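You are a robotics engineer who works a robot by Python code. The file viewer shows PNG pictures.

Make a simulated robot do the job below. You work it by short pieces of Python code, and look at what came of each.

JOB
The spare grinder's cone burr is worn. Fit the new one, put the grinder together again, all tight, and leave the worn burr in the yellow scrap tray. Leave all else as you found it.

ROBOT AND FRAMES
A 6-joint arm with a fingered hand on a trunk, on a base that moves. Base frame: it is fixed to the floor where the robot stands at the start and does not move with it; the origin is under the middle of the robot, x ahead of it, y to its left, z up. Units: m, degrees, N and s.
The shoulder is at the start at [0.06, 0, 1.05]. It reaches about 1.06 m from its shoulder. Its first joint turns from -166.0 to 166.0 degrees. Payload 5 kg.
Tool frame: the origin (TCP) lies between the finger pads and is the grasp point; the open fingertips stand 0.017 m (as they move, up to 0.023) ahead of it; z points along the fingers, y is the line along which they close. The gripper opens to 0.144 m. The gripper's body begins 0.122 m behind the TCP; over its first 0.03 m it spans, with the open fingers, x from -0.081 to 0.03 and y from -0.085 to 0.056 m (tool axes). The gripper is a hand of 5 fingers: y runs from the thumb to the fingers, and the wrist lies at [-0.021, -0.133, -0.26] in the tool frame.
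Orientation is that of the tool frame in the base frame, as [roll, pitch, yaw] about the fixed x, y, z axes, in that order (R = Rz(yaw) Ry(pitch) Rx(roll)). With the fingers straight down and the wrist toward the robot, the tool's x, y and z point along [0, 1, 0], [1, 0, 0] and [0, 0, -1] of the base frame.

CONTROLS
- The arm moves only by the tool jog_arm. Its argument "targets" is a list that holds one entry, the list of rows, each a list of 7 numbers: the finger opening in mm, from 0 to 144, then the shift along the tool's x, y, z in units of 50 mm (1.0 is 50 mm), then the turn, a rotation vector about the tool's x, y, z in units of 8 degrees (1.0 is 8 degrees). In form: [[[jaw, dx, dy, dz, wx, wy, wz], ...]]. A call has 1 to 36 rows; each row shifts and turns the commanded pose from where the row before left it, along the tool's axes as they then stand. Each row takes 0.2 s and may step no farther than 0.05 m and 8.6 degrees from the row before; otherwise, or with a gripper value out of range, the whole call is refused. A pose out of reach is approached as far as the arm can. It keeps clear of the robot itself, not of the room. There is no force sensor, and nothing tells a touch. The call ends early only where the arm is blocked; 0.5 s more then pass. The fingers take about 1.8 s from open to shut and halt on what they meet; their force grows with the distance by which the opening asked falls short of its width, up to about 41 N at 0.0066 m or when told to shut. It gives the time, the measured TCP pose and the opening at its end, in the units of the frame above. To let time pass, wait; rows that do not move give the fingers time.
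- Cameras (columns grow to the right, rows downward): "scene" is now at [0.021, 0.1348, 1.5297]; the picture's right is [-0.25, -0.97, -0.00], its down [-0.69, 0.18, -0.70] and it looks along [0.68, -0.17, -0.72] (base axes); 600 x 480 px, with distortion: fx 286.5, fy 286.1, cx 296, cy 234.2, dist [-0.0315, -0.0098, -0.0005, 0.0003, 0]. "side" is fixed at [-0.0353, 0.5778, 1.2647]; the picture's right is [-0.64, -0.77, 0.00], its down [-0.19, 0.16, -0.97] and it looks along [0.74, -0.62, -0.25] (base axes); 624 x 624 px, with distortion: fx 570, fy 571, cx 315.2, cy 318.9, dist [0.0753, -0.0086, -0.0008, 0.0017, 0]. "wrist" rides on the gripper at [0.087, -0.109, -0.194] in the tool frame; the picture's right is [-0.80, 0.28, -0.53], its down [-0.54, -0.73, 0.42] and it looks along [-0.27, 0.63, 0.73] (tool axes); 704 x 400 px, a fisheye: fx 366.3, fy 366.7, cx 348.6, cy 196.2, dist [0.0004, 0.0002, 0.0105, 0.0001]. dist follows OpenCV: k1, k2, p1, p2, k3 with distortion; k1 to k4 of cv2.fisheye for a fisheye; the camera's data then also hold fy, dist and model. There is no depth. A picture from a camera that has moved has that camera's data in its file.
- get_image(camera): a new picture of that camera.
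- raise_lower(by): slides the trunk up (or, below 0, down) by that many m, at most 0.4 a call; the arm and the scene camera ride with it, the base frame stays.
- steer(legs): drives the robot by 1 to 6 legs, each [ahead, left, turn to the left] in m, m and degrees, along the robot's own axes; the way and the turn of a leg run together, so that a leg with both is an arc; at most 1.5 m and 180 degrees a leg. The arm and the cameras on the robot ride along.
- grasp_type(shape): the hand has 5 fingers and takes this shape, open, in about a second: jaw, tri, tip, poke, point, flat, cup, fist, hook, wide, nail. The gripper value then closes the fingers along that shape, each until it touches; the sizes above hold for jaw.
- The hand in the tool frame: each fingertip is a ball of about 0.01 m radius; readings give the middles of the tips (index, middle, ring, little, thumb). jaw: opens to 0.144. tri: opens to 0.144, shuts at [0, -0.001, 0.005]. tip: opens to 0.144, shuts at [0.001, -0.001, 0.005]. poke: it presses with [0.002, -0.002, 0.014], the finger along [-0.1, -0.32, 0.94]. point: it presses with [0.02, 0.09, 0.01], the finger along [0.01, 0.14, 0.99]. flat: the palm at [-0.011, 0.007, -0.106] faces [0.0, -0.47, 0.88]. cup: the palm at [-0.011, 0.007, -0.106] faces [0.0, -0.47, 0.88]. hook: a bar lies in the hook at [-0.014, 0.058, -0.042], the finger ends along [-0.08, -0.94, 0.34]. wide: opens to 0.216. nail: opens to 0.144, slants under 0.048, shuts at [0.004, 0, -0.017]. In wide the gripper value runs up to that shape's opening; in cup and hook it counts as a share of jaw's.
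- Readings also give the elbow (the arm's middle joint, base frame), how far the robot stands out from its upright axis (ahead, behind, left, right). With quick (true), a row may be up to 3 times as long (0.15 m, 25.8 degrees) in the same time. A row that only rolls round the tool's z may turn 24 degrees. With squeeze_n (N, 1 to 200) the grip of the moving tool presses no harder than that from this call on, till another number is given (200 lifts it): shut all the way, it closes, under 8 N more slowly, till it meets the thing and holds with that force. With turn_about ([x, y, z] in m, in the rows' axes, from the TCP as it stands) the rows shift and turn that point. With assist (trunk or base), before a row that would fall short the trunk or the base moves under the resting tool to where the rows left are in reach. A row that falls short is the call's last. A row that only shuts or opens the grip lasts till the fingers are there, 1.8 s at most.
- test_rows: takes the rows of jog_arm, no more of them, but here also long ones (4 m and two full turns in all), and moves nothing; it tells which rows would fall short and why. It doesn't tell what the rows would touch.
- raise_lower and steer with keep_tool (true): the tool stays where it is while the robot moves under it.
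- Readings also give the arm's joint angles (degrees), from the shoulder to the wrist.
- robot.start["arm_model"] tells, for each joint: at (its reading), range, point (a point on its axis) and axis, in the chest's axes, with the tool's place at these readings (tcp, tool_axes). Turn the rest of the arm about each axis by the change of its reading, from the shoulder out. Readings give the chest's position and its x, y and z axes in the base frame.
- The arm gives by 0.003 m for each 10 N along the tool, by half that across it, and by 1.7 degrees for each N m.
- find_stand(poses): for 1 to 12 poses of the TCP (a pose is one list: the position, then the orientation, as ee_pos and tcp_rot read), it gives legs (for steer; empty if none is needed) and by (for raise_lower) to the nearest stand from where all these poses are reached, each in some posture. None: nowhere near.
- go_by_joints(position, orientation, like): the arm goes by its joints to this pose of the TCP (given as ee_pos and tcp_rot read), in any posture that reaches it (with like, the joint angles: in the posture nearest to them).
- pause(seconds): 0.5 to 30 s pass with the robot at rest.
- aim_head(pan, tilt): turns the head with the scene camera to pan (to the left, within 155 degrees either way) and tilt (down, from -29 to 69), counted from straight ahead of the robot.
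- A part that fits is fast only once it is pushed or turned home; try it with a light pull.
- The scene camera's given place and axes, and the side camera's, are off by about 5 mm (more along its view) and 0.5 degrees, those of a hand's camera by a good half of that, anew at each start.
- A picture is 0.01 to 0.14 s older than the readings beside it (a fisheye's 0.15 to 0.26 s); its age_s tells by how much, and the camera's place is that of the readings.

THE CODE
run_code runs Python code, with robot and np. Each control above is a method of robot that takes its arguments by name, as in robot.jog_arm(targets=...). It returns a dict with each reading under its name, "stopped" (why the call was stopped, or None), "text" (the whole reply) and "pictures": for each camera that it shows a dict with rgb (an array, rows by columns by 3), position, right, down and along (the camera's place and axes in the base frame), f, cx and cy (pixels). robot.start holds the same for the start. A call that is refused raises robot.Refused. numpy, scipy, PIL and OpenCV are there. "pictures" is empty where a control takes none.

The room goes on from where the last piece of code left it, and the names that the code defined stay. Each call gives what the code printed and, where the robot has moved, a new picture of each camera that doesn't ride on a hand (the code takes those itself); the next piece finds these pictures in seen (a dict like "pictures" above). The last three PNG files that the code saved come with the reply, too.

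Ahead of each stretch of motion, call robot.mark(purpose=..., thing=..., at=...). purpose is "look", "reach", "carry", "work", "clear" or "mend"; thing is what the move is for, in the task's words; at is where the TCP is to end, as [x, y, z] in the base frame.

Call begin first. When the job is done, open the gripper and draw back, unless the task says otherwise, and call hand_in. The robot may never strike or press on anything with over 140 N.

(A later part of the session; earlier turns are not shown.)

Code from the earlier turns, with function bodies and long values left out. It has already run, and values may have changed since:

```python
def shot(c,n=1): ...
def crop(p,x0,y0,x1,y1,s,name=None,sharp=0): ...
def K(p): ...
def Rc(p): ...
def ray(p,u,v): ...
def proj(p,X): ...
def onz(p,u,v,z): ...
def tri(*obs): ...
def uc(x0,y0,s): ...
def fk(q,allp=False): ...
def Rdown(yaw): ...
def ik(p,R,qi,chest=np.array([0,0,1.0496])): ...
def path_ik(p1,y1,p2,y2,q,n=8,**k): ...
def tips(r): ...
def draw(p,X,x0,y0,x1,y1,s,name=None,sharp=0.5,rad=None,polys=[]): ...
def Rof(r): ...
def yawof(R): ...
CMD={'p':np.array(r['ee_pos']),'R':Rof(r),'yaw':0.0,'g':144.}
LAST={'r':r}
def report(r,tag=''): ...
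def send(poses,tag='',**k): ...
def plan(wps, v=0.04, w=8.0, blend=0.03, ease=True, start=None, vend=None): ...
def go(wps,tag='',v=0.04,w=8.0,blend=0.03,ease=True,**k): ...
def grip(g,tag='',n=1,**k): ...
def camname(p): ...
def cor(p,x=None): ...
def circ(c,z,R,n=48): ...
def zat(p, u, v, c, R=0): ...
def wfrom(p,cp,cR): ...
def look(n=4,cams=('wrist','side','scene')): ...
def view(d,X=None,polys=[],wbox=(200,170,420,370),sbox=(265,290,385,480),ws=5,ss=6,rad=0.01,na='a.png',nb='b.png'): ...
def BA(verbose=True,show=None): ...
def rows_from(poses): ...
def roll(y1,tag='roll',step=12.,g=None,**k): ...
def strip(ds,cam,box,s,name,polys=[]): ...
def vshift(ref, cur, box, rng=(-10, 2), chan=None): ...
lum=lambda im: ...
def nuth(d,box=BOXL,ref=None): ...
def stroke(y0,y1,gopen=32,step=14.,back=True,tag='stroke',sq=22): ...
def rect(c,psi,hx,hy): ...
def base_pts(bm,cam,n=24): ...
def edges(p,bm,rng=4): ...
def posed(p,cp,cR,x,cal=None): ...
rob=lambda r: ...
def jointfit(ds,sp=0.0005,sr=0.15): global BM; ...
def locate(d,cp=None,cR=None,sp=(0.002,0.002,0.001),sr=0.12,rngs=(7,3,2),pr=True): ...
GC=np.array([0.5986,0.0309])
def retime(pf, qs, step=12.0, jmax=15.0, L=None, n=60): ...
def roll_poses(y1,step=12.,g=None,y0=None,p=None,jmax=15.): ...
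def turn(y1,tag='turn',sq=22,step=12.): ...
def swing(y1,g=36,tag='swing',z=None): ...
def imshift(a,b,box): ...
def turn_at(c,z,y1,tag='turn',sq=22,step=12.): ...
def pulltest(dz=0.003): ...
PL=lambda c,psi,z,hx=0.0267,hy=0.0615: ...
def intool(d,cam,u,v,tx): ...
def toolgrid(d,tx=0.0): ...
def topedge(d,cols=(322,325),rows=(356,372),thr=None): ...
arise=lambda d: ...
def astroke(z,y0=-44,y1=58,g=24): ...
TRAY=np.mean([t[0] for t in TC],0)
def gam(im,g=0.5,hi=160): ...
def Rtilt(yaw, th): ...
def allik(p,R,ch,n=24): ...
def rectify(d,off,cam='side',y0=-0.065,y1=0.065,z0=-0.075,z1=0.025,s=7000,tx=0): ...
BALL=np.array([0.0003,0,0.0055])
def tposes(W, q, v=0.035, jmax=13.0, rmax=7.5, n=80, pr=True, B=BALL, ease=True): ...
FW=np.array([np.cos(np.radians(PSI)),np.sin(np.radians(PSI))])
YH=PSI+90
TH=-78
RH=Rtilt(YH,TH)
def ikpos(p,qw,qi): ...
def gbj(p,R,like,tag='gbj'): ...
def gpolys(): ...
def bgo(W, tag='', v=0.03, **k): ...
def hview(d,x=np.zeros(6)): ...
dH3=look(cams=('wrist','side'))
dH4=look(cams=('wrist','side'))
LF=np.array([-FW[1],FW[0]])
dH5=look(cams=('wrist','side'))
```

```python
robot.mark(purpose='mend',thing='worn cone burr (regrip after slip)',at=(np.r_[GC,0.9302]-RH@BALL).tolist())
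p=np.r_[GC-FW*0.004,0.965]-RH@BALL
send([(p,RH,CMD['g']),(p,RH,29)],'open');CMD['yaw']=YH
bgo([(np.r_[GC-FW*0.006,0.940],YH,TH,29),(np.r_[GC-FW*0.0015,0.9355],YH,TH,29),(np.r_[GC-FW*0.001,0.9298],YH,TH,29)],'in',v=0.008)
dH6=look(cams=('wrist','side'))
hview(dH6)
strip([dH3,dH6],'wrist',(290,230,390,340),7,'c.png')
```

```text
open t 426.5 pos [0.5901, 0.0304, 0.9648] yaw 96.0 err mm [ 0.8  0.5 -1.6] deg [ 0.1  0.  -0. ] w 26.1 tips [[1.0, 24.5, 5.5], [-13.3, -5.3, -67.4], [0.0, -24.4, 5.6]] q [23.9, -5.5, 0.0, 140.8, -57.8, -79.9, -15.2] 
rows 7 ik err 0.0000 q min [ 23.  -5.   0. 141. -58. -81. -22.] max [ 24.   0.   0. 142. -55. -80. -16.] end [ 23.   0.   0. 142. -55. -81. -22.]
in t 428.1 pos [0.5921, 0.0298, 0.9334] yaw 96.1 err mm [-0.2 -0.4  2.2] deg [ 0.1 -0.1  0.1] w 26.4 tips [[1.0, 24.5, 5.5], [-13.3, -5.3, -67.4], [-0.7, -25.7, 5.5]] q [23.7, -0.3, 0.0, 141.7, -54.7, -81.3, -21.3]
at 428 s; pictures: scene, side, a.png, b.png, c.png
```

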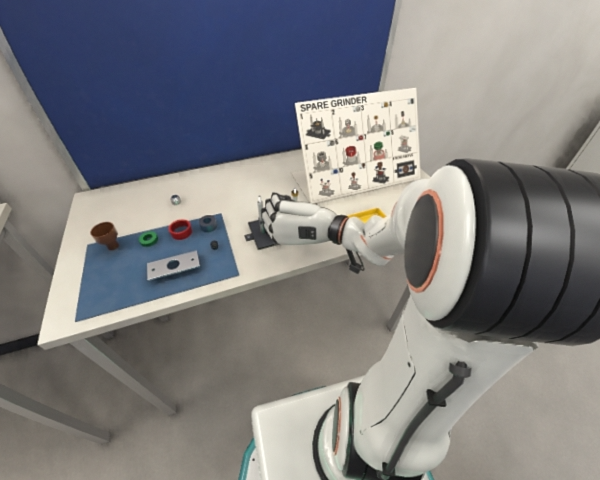

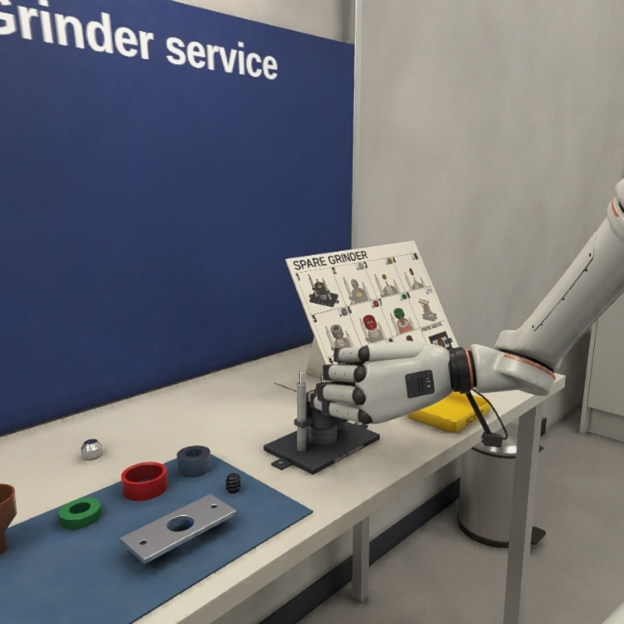

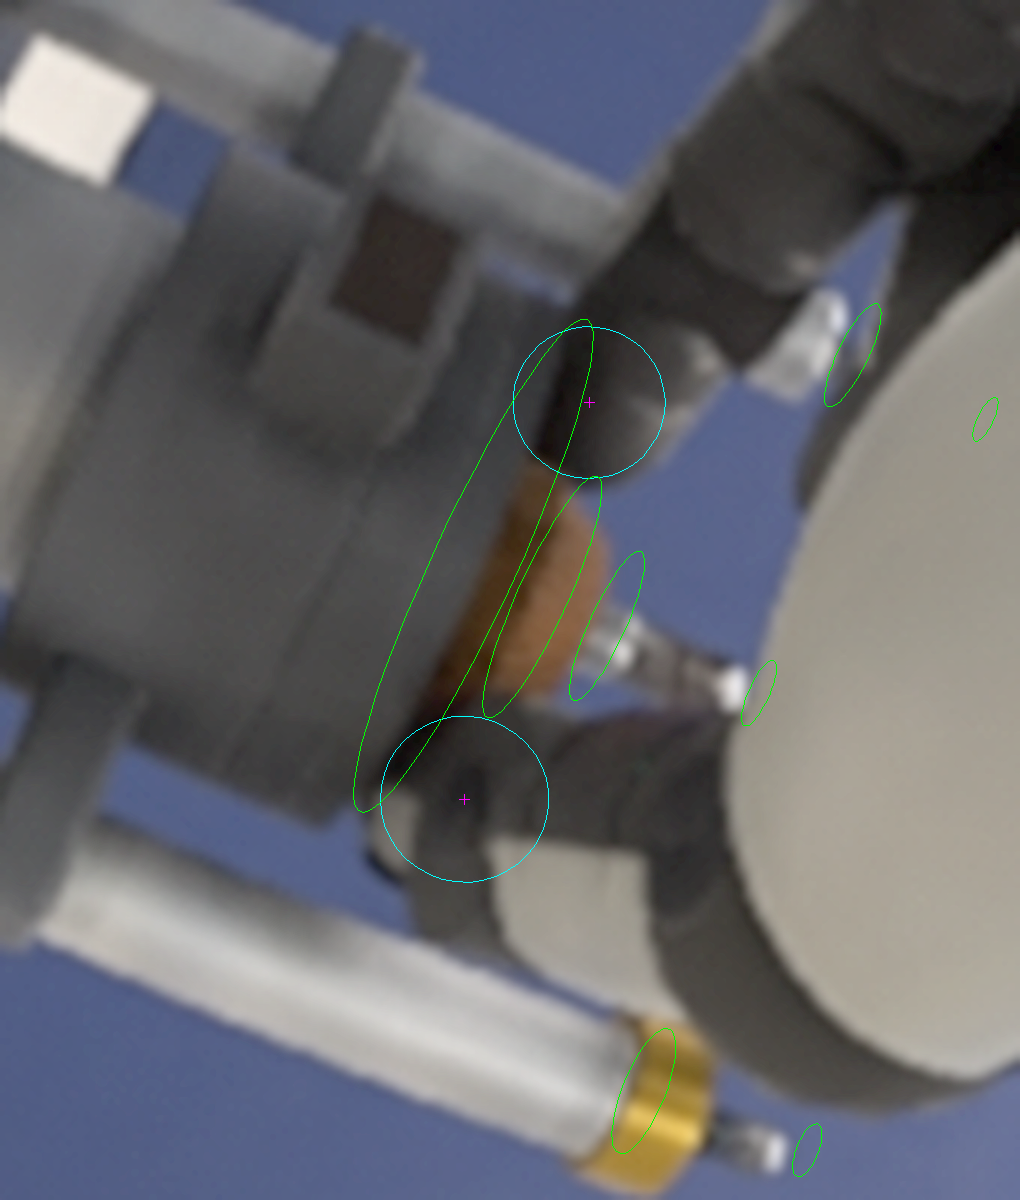

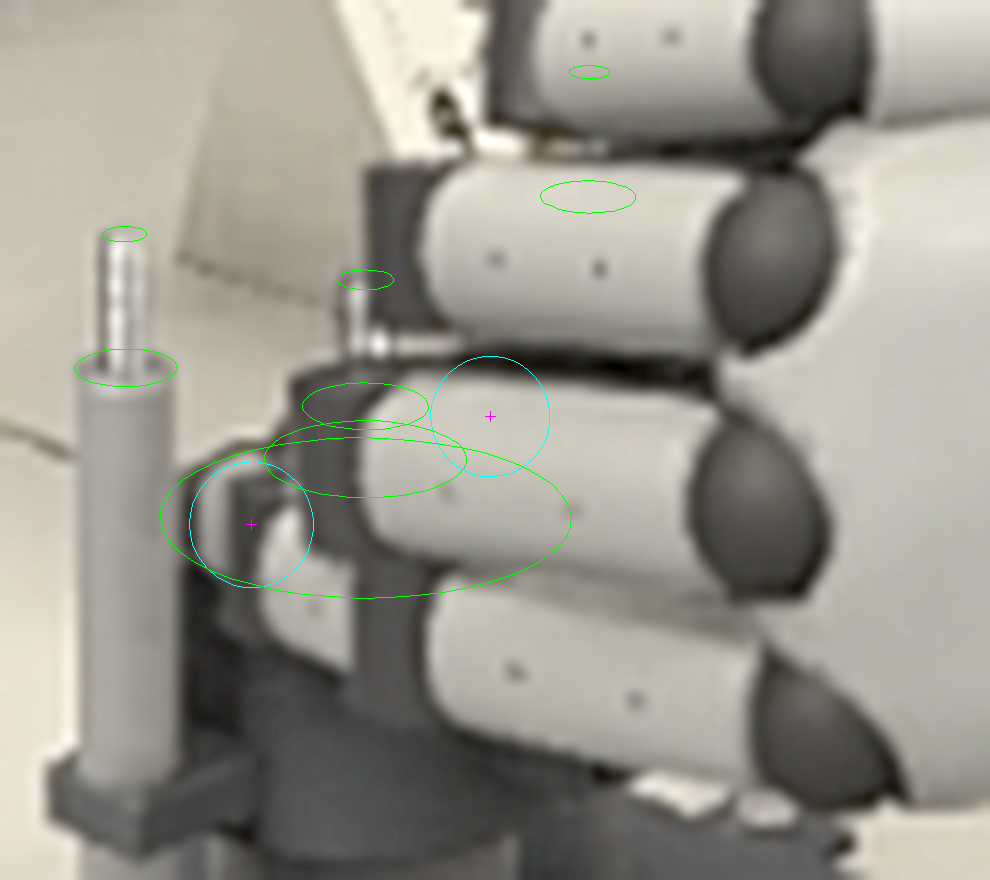

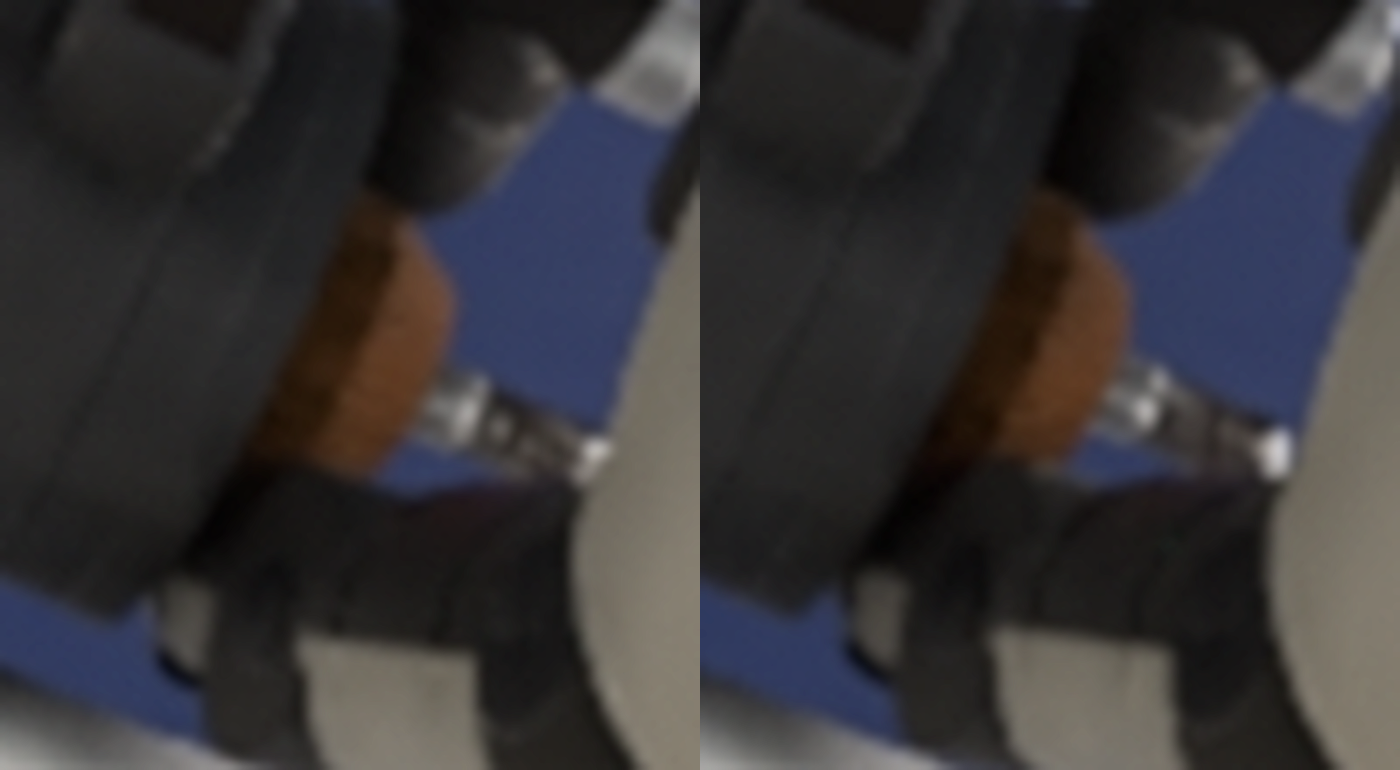

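```python
p=np.r_[GC-FW*0.001,0.9293]-RH@BALL
send([(p,RH,32.2)]*2,'settle')
dH7=look(cams=('wrist','side'))
hview(dH7)
strip([dH3,dH7],'wrist',(290,230,390,340),7,'c.png')
```

```text
settle t 429.2 pos [0.594, 0.0299, 0.9319] yaw 96.0 err mm [ 1.7 -0.3  1.2] deg [ 0.2 -0.1 -0.1] w 32.5 tips [[1.1, 20.3, 3.0], [-13.1, -5.3, -72.0], [-0.8, -24.8, 3.3]] q [23.7, -0.2, 0.0, 141.8, -54.6, -81.3, -21.4]
at 429 s; pictures: scene, side, a.png, b.png, c.png
```

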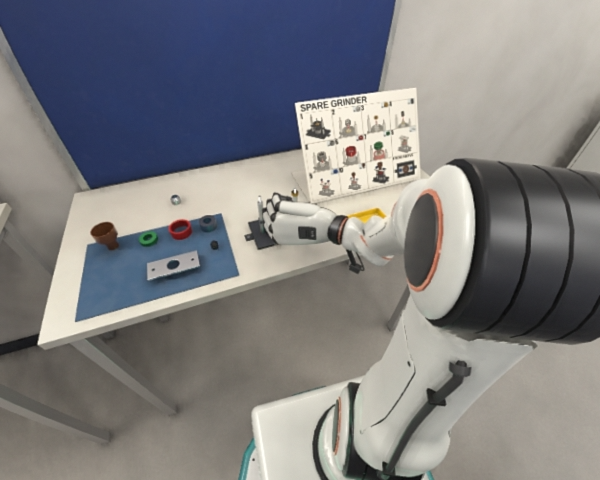

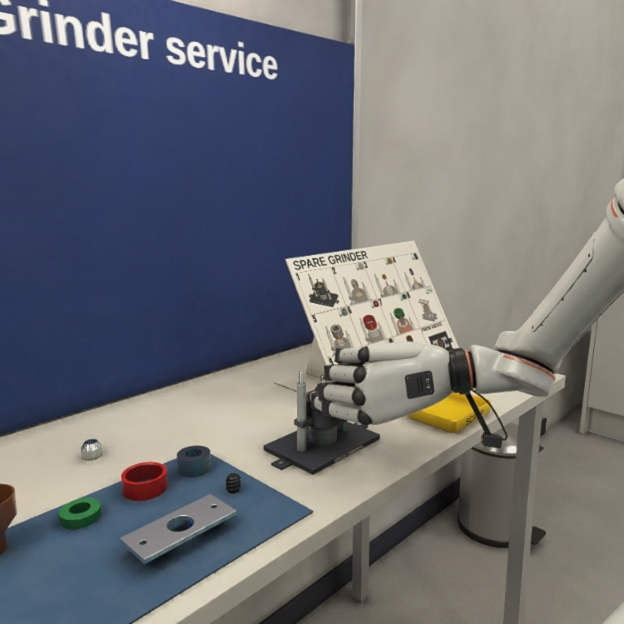

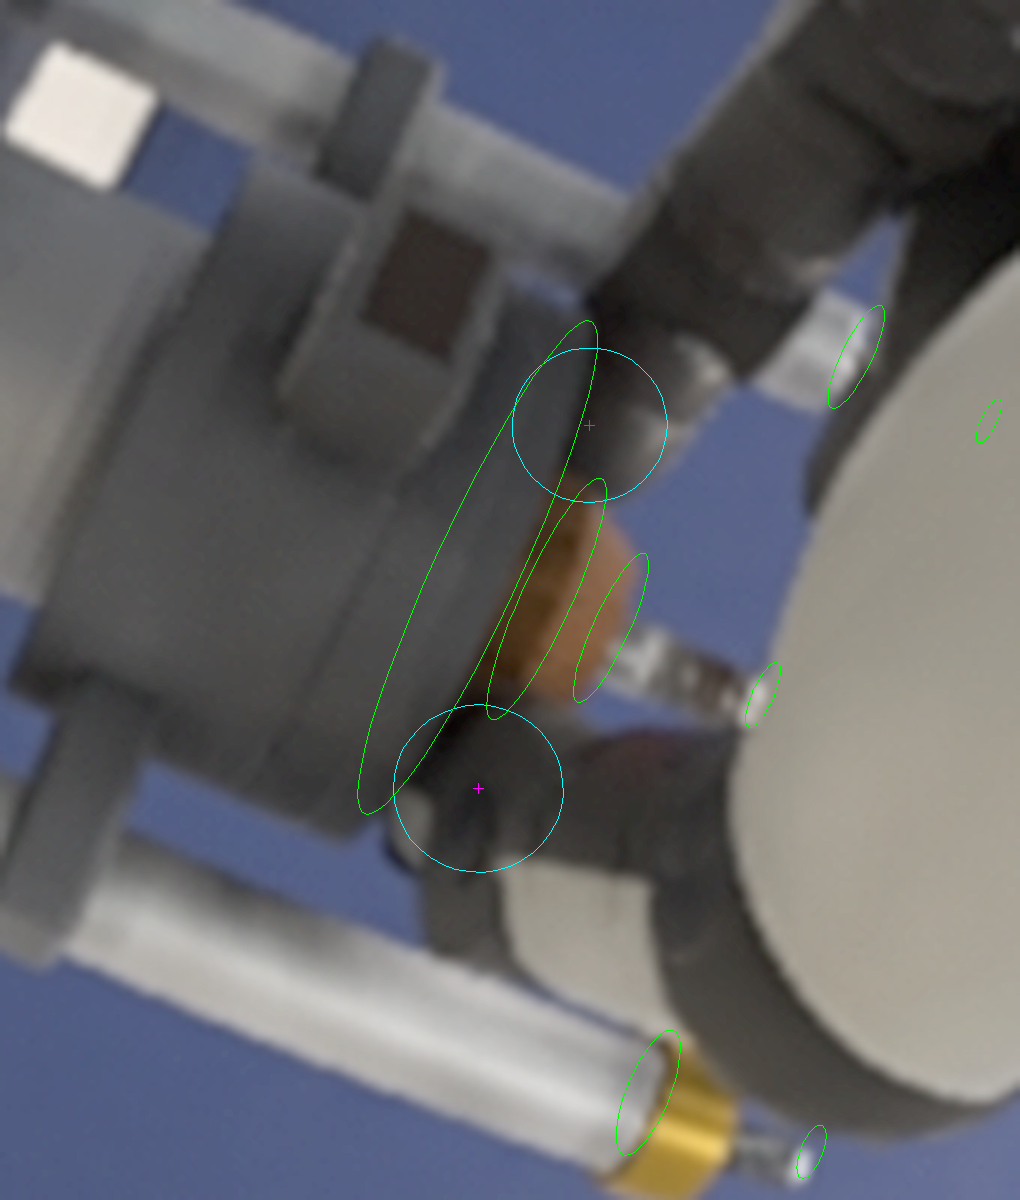

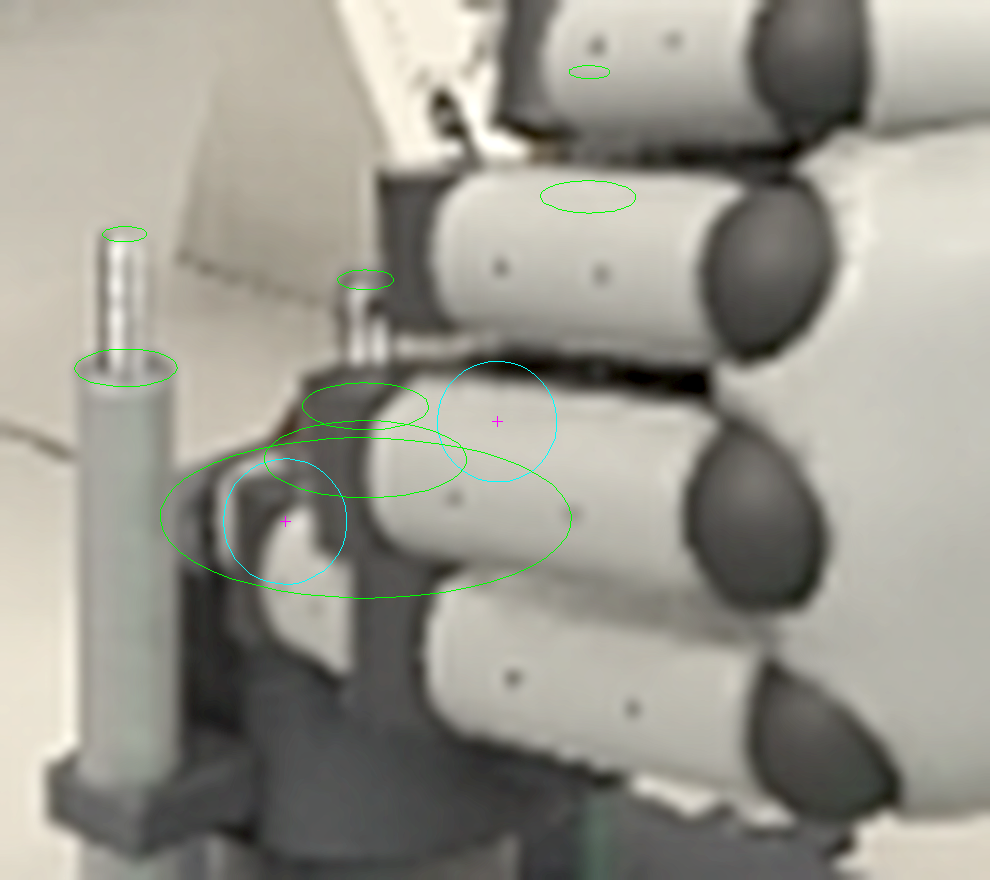

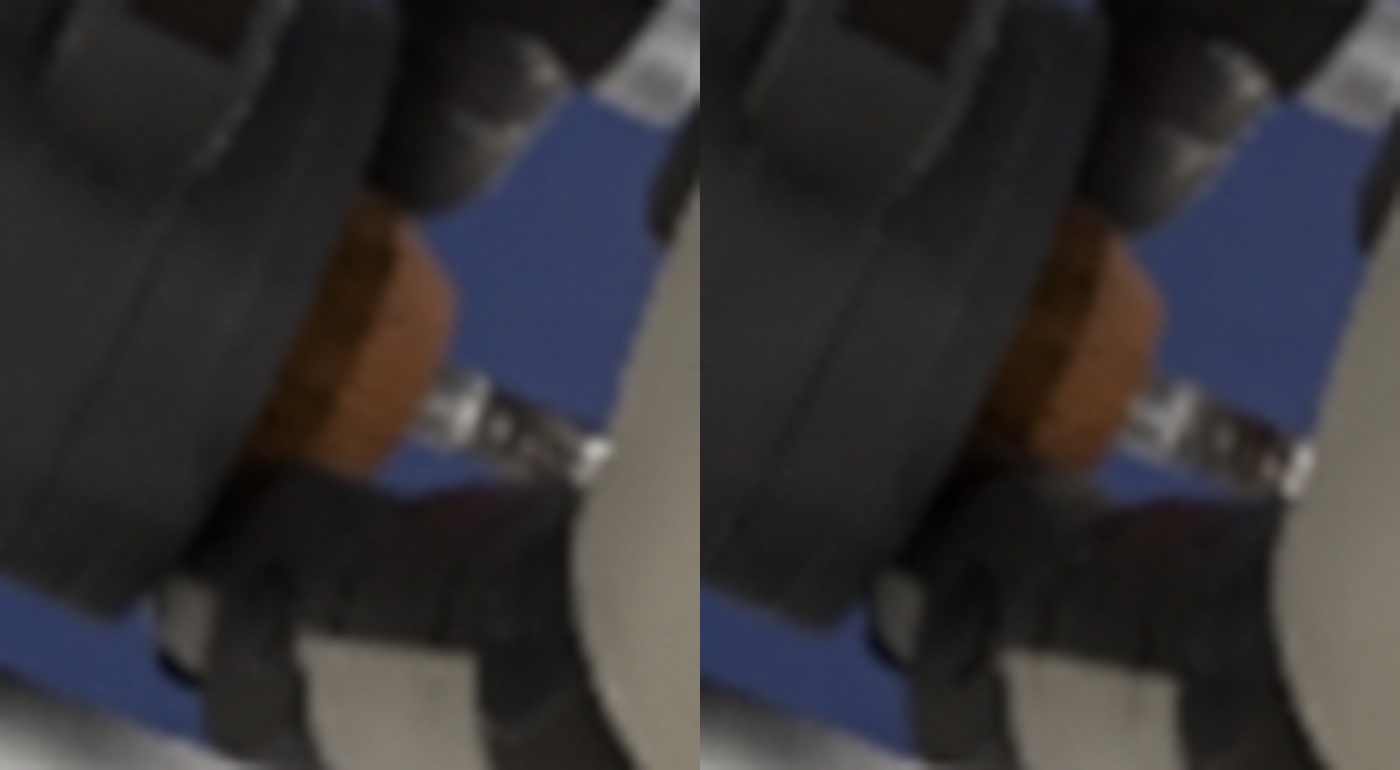

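```python
grip(0,'shut',n=2,squeeze_n=20)
dH8=look(2,cams=('wrist',))
robot.mark(purpose='carry',thing='worn cone burr',at=[0.5425,-0.2187,0.868])
bgo([(np.r_[GC-FW*0.001,0.9435],YH,TH,0)],'lift',v=0.006)
dH9=look(cams=('wrist','side'))
hview(dH9)
strip([dH8,dH9,dH4],'wrist',(300,240,380,330),6,'c.png')
```

```text
shut t 430.1 pos [0.5916, 0.0301, 0.9316] yaw 96.0 err mm [-0.7 -0.1  0.9] deg [ 0.2 -0.1 -0.1] w 27.2 tips [[1.5, 19.8, 5.4], [-11.7, -4.3, -82.5], [-1.3, -23.1, 3.0]] q [23.7, -0.3, 0.0, 141.8, -54.6, -81.3, -21.3] 
rows 5 ik err 0.0000 q min [ 23.  -2.   0. 141. -56. -81. -22.] max [ 23.   0.   0. 142. -54. -80. -19.] end [ 23.  -2.   0. 141. -56. -80. -19.]
lift t 431.6 pos [0.592, 0.0291, 0.9426] yaw 96.0 err mm [-0.3 -1.1 -2.3] deg [ 0.1  0.1 -0. ] w 26.1 tips [[1.5, 19.8, 5.4], [-12.4, -3.2, -83.8], [0.4, -22.9, 4.7]] q [23.7, -2.1, 0.0, 141.4, -55.9, -80.6, -19.1]
at 432 s; pictures: scene, side, a.png, b.png, c.png
```

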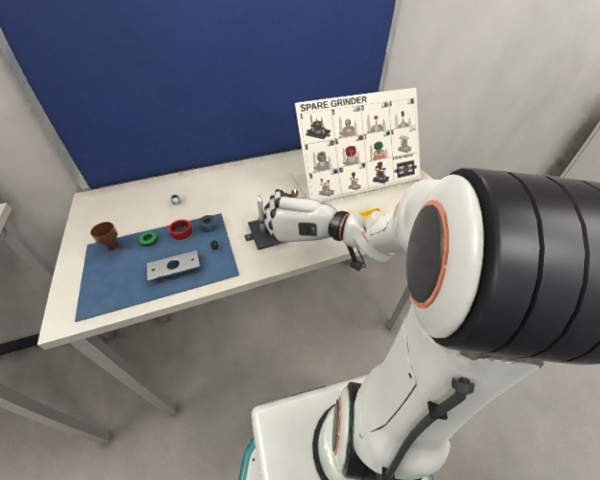

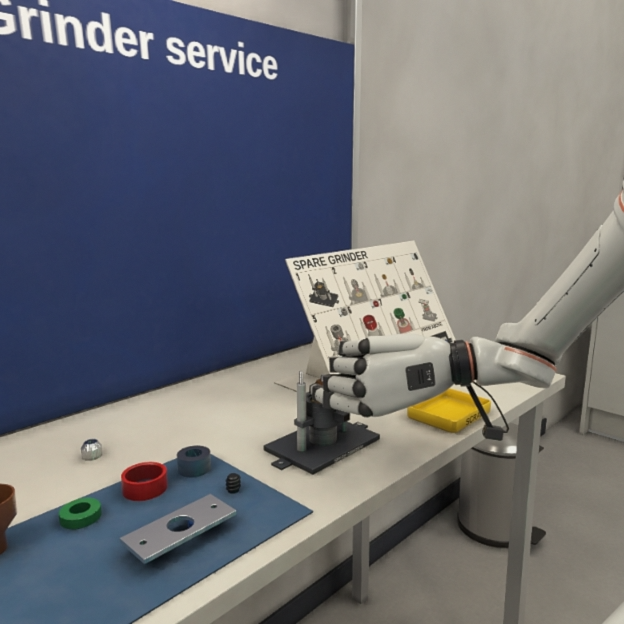

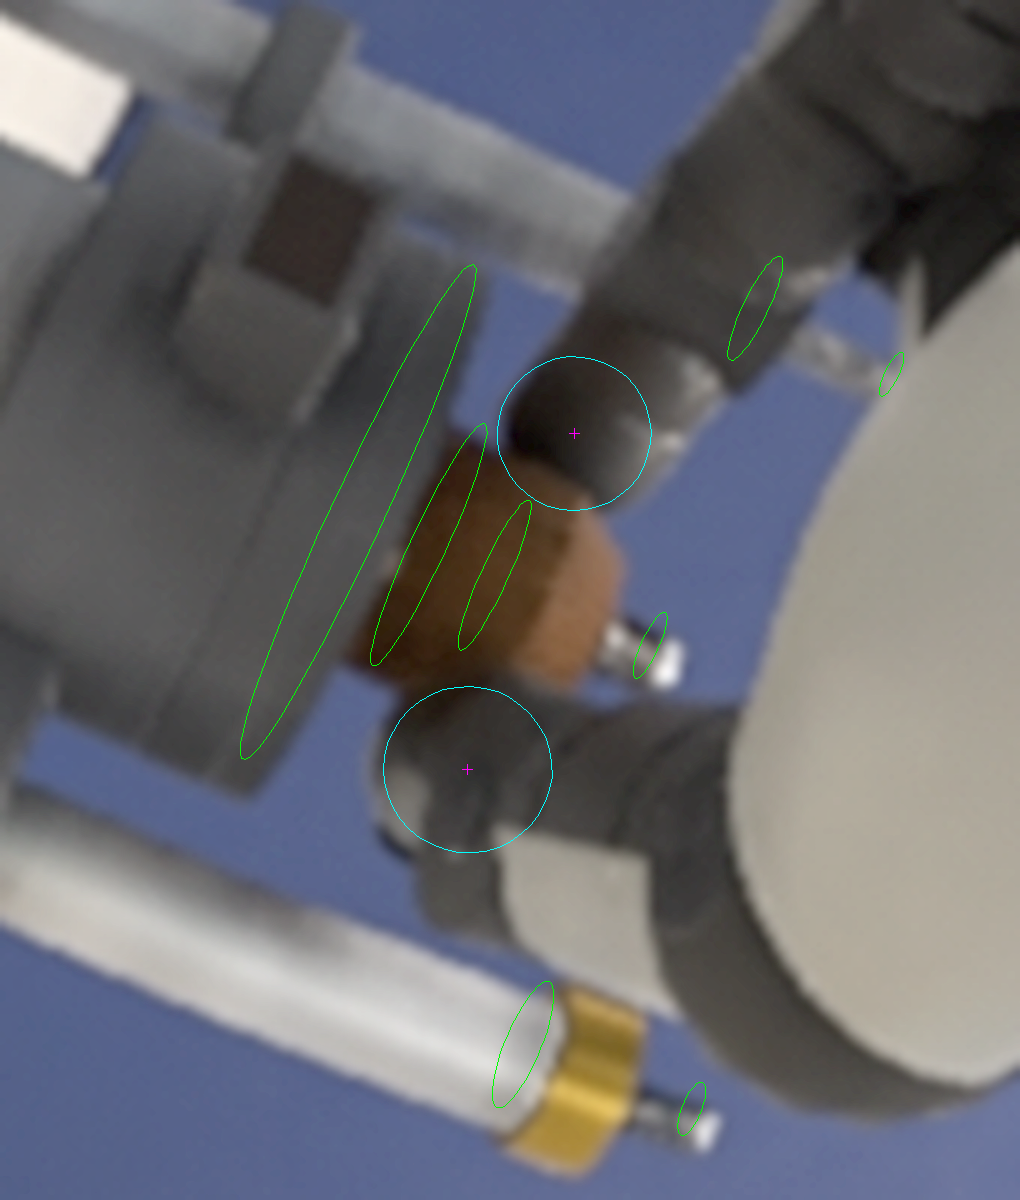

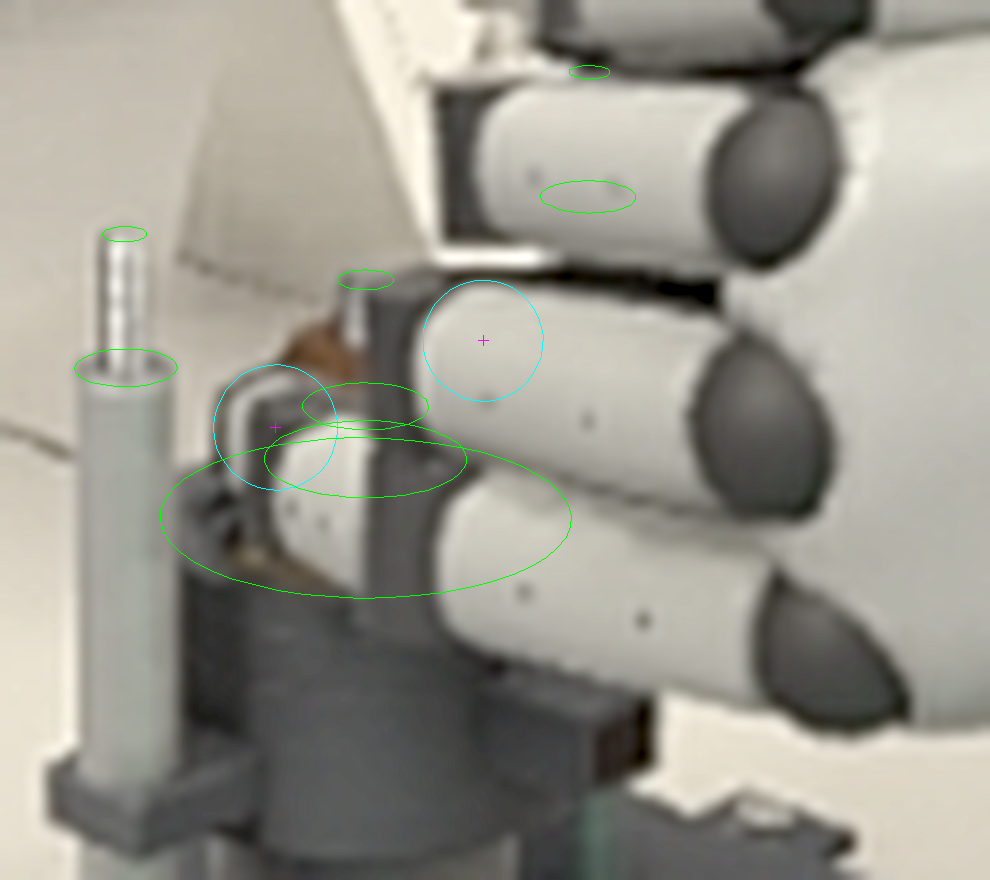

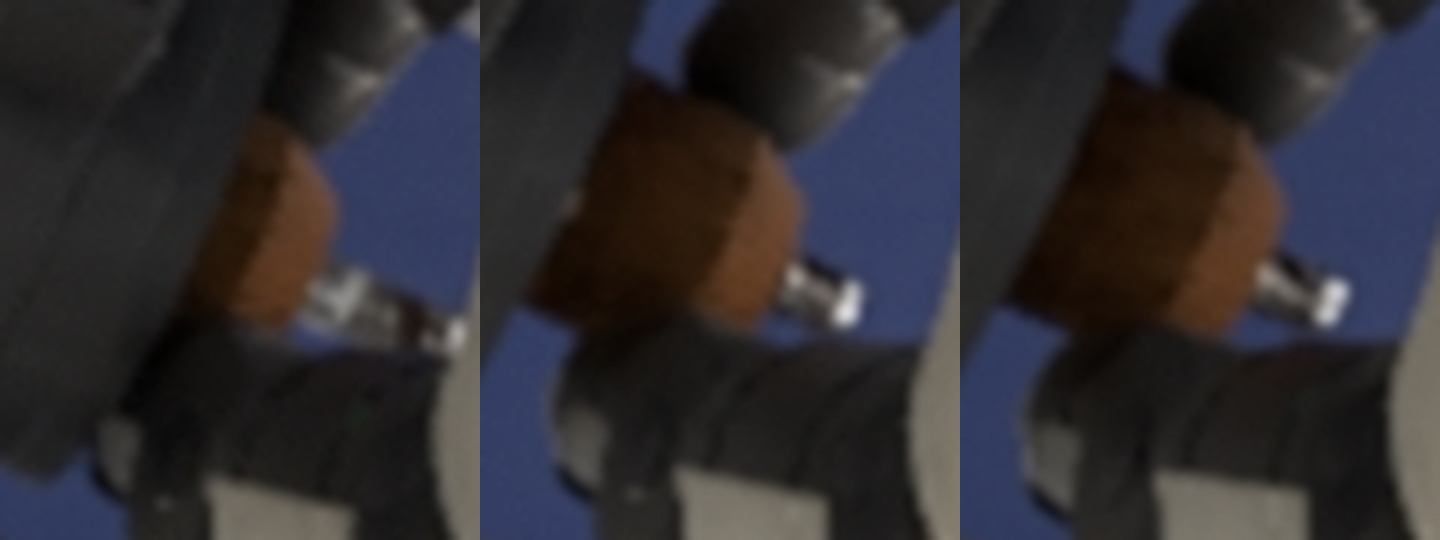

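```python
bgo([(np.r_[GC-FW*0.0013,0.966],YH,TH,0)],'lift',v=0.007)
dH10=look(2,cams=('wrist','side'))
hview(dH10)
strip([dH9,dH10],'wrist',(290,230,380,330),8,'c.png')
```

```text
rows 6 ik err 0.0000 q min [ 23.  -5.   0. 140. -58. -80. -19.] max [ 23.  -2.   0. 141. -56. -79. -15.] end [ 23.  -5.   0. 140. -58. -79. -15.]
lift t 433.2 pos [0.5928, 0.0305, 0.9666] yaw 96.0 err mm [ 0.8  0.3 -0.8] deg [ 0.1  0.1 -0. ] w 25.8 tips [[0.8, 19.0, 5.3], [-12.4, -3.2, -83.8], [0.4, -22.9, 4.7]] q [23.7, -5.3, 0.0, 140.4, -57.9, -79.7, -15.0]
at 433 s; pictures: scene, side, a.png, b.png, c.png
```

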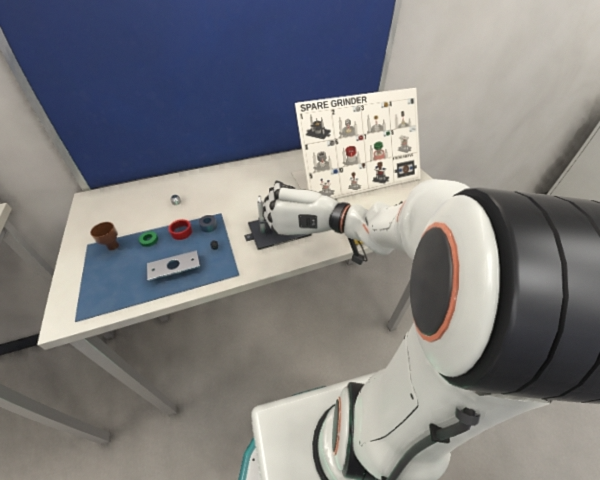

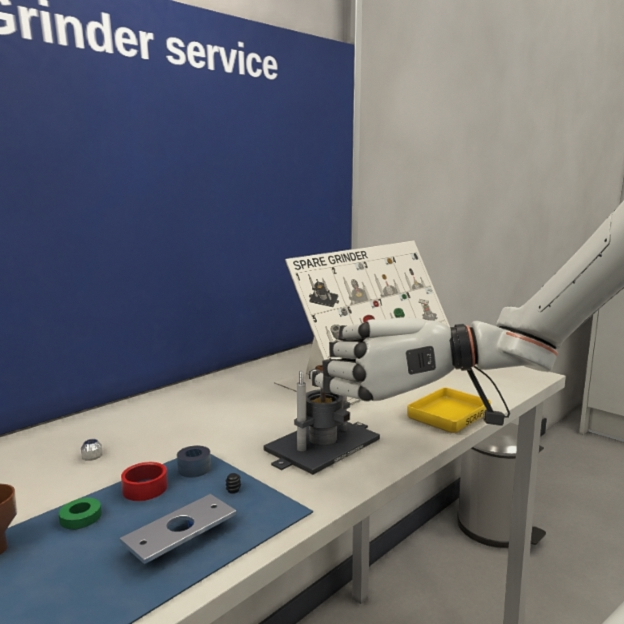

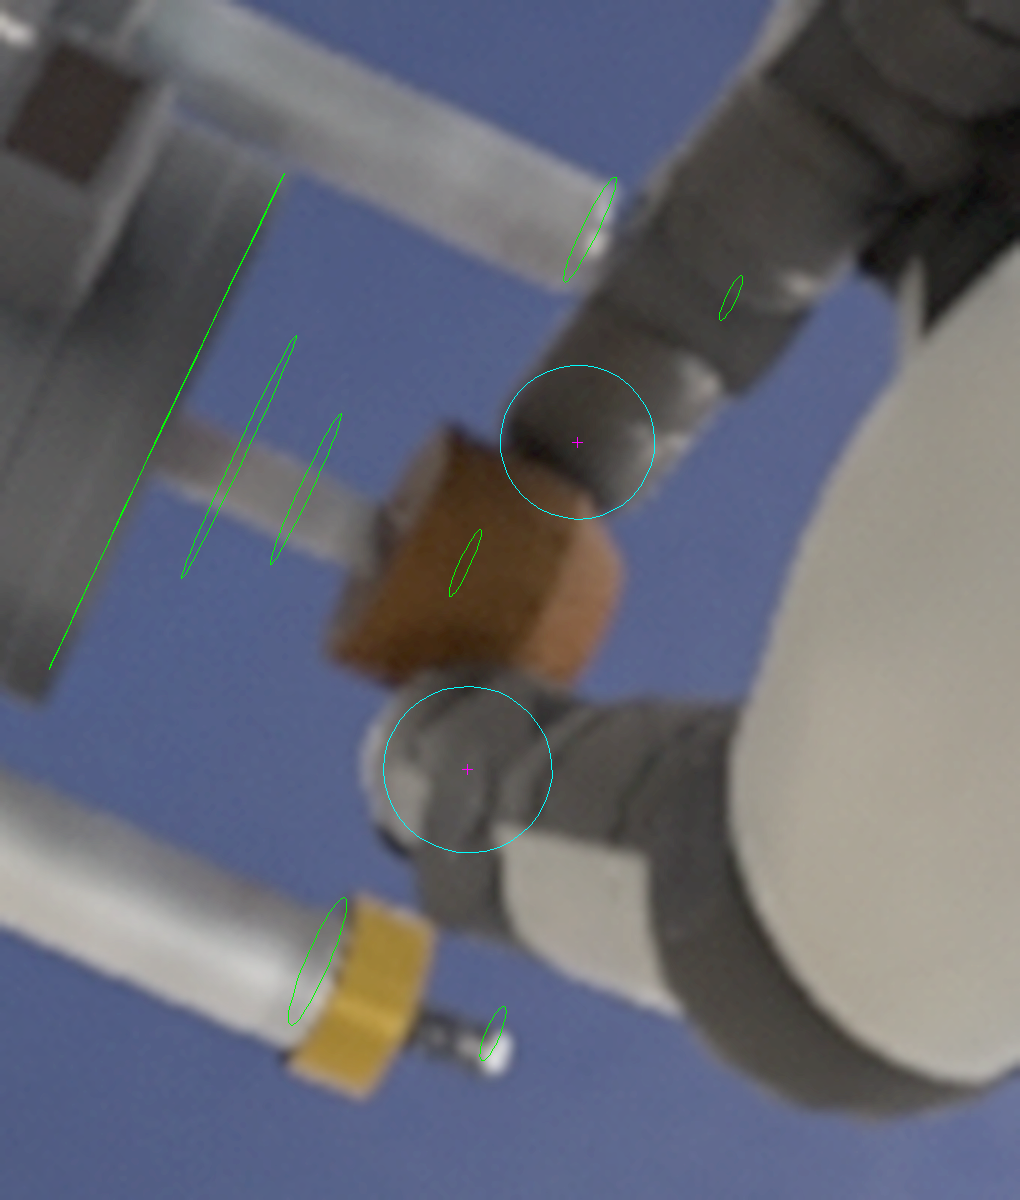

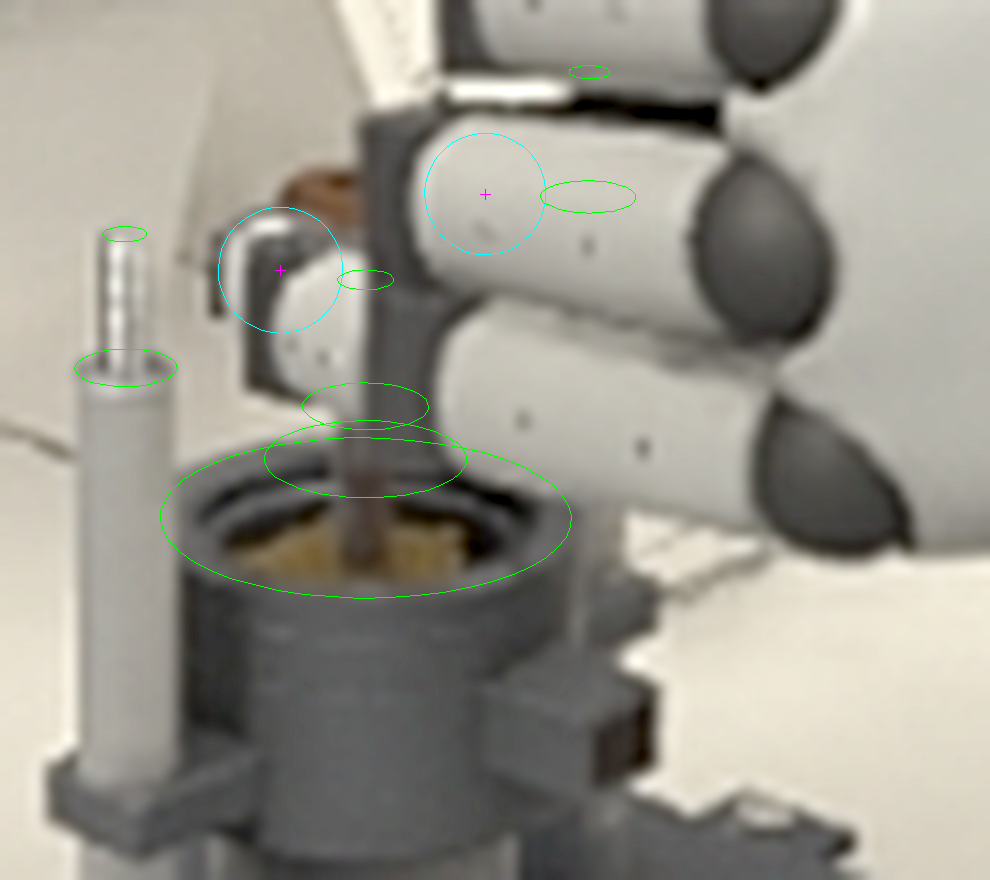

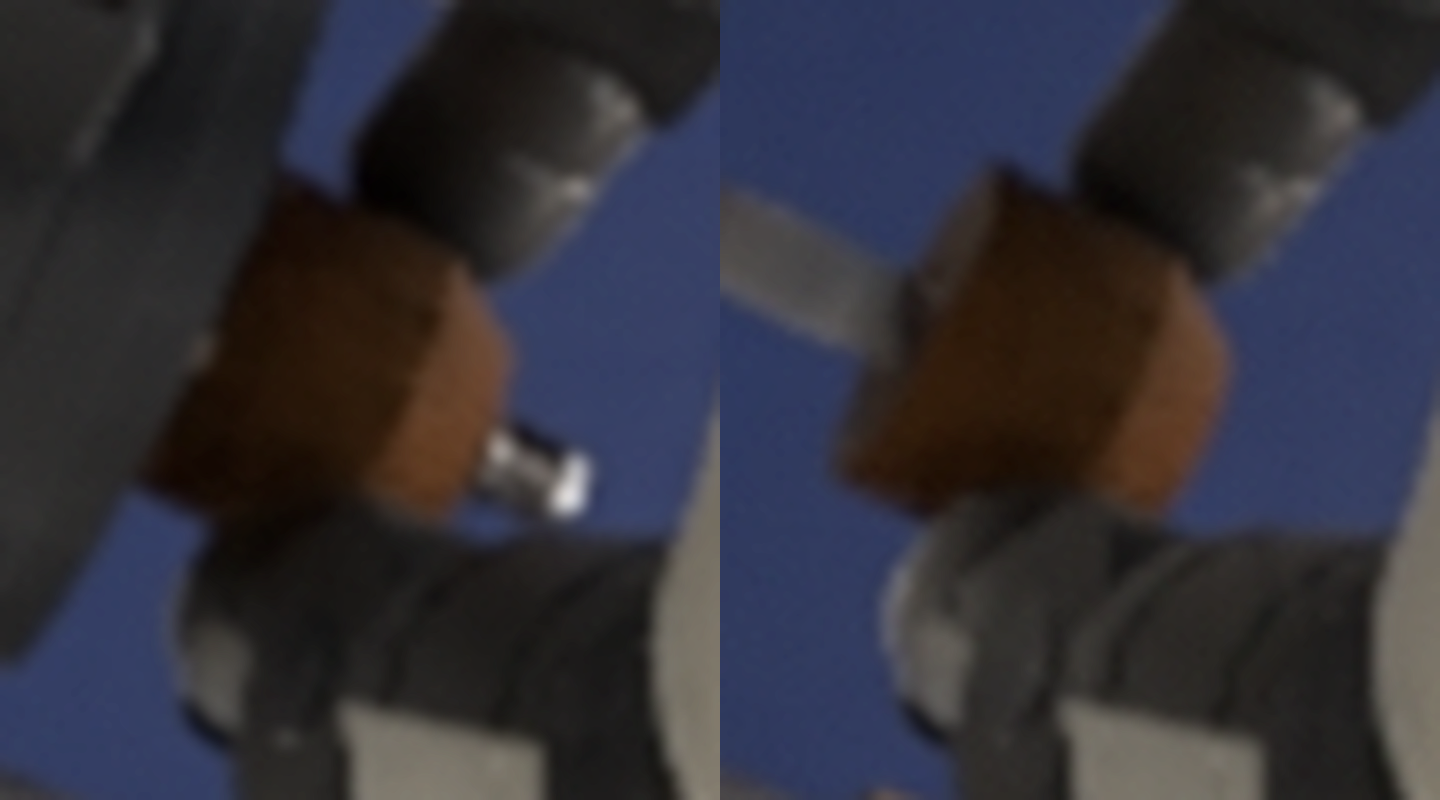

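```python
PT_=np.r_[np.array(TRAY[:2])+FW*0.006]
st=(CMD['p']+CMD['R']@BALL,YH,TH,0);qn=np.array(LAST['r']['joint angles'],float)
A,Q=tposes([st,(np.r_[GC-FW*0.0013,0.986],YH,TH,0)],qn,v=0.008,n=10)
A=[(st[0]*(1-t)+np.r_[GC-FW*0.0013,0.986]*t-RH@BALL,RH,0) for t in (0.2,0.55,1.0)]
B,Q=tposes([(np.r_[GC-FW*0.0013,0.986],YH,TH,0),(np.r_[GC-FW*0.008,1.02],YH,TH+2,0),(np.r_[PT_+[0,0.03],0.99],YH-6,-65,0),(np.r_[PT_,0.895],YH-6,-63,0)],Q[-1],v=0.03,n=40)
print(robot.test_rows(targets=[rows_from(A+B)])['text'])
for p,R,g in B[:8]: print((p+R@BALL).round(3))
```

```text
rows 5 ik err 0.0000 q min [ 23.  -8.   0. 139. -59. -79. -15.] max [ 23.  -5.   0. 140. -58. -79. -12.] end [ 23.  -8.   0. 139. -59. -79. -12.]
rows 13 ik err 0.0000 q min [ 23. -12.   0. 121. -80. -96. -12.] max [ 53.  12.   0. 139. -59. -78.  12.] end [ 53.  12.   0. 121. -80. -93.   3.]
every row is in reach
fingertips at the last pose, as now bent (base frame): [[0.548, -0.199, 0.895], [0.474, -0.221, 0.947], [0.476, -0.224, 0.973], [0.478, -0.225, 0.991], [0.547, -0.241, 0.896]]
[0.595 0.031 0.998]
[0.589 0.018 1.013]
[ 0.583 -0.011  1.013]
[ 0.577 -0.04   1.01 ]
[ 0.571 -0.069  1.006]
[ 0.566 -0.099  1.002]
[ 0.56  -0.128  0.997]
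[ 0.555 -0.156  0.989]
at 433 s; pictures: scene, side
```

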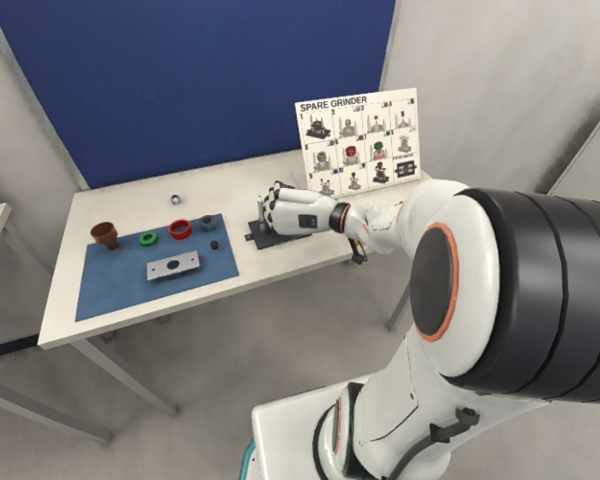

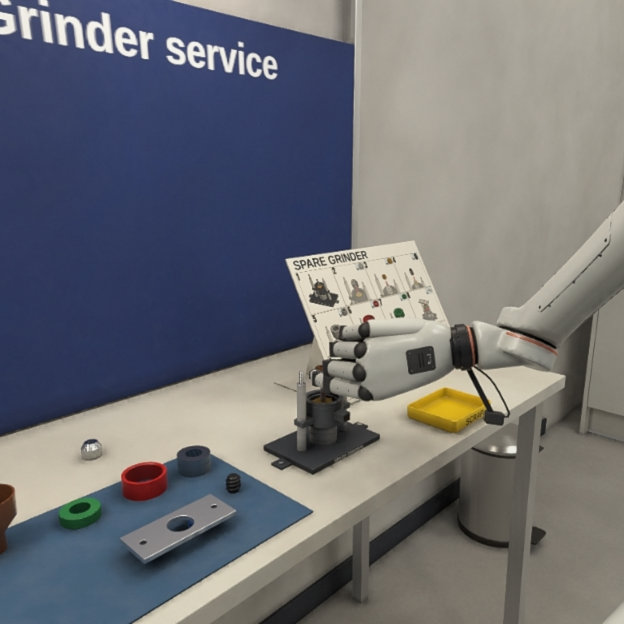

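```python
B,Q=tposes([(np.r_[GC-FW*0.0013,0.986],YH,TH,0),(np.r_[GC-FW*0.008,1.022],YH,TH+2,0),(np.r_[PT_+[0,0.03],0.99],YH-6,-65,0),(np.r_[PT_,0.89],YH-6,-63,0)],qn,v=0.025,n=40)
send(A+B,'to tray');CMD['yaw'],CMD['tilt']=YH-6,-63
dH11=look(2)
c,s_=np.cos(np.radians(6)),np.sin(np.radians(6))
TR=lambda z,a=0.0465,b=0.061:np.array([[TRAY[0]+c*i*a-s_*j*b,TRAY[1]+s_*i*a+c*j*b,z] for i,j in ((1,1),(1,-1),(-1,-1),(-1,1),(1,1))])
draw(cor(dH11['side']),dH11['tips'][[0,4]],390,340,520,450,8,'b.png',rad=0.0087,polys=[TR(0.863)]);
draw(cor(dH11['wrist']),dH11['tips'][[0,4]],120,100,460,400,3,'a.png',rad=0.0087,polys=[TR(0.863)]);
```

```text
rows 16 ik err 0.0000 q min [ 23. -12.   0. 121. -80. -96. -12.] max [ 53.  13.   0. 139. -59. -78.  12.] end [ 53.  13.   0. 121. -80. -93.   2.]
to tray t 438.1 pos [0.5427, -0.2164, 0.8921] yaw 90.0 err mm [-1.   1.6 -0.7] deg [ 0.2 -0.  -0.1] w 22.8 tips [[2.1, 20.1, 5.0], [-12.4, -3.2, -83.8], [1.0, -21.0, 3.7]] q [53.5, 12.2, 0.0, 121.8, -80.1, -93.2, 2.1]
at 438 s; pictures: scene, side, b.png, a.png
```

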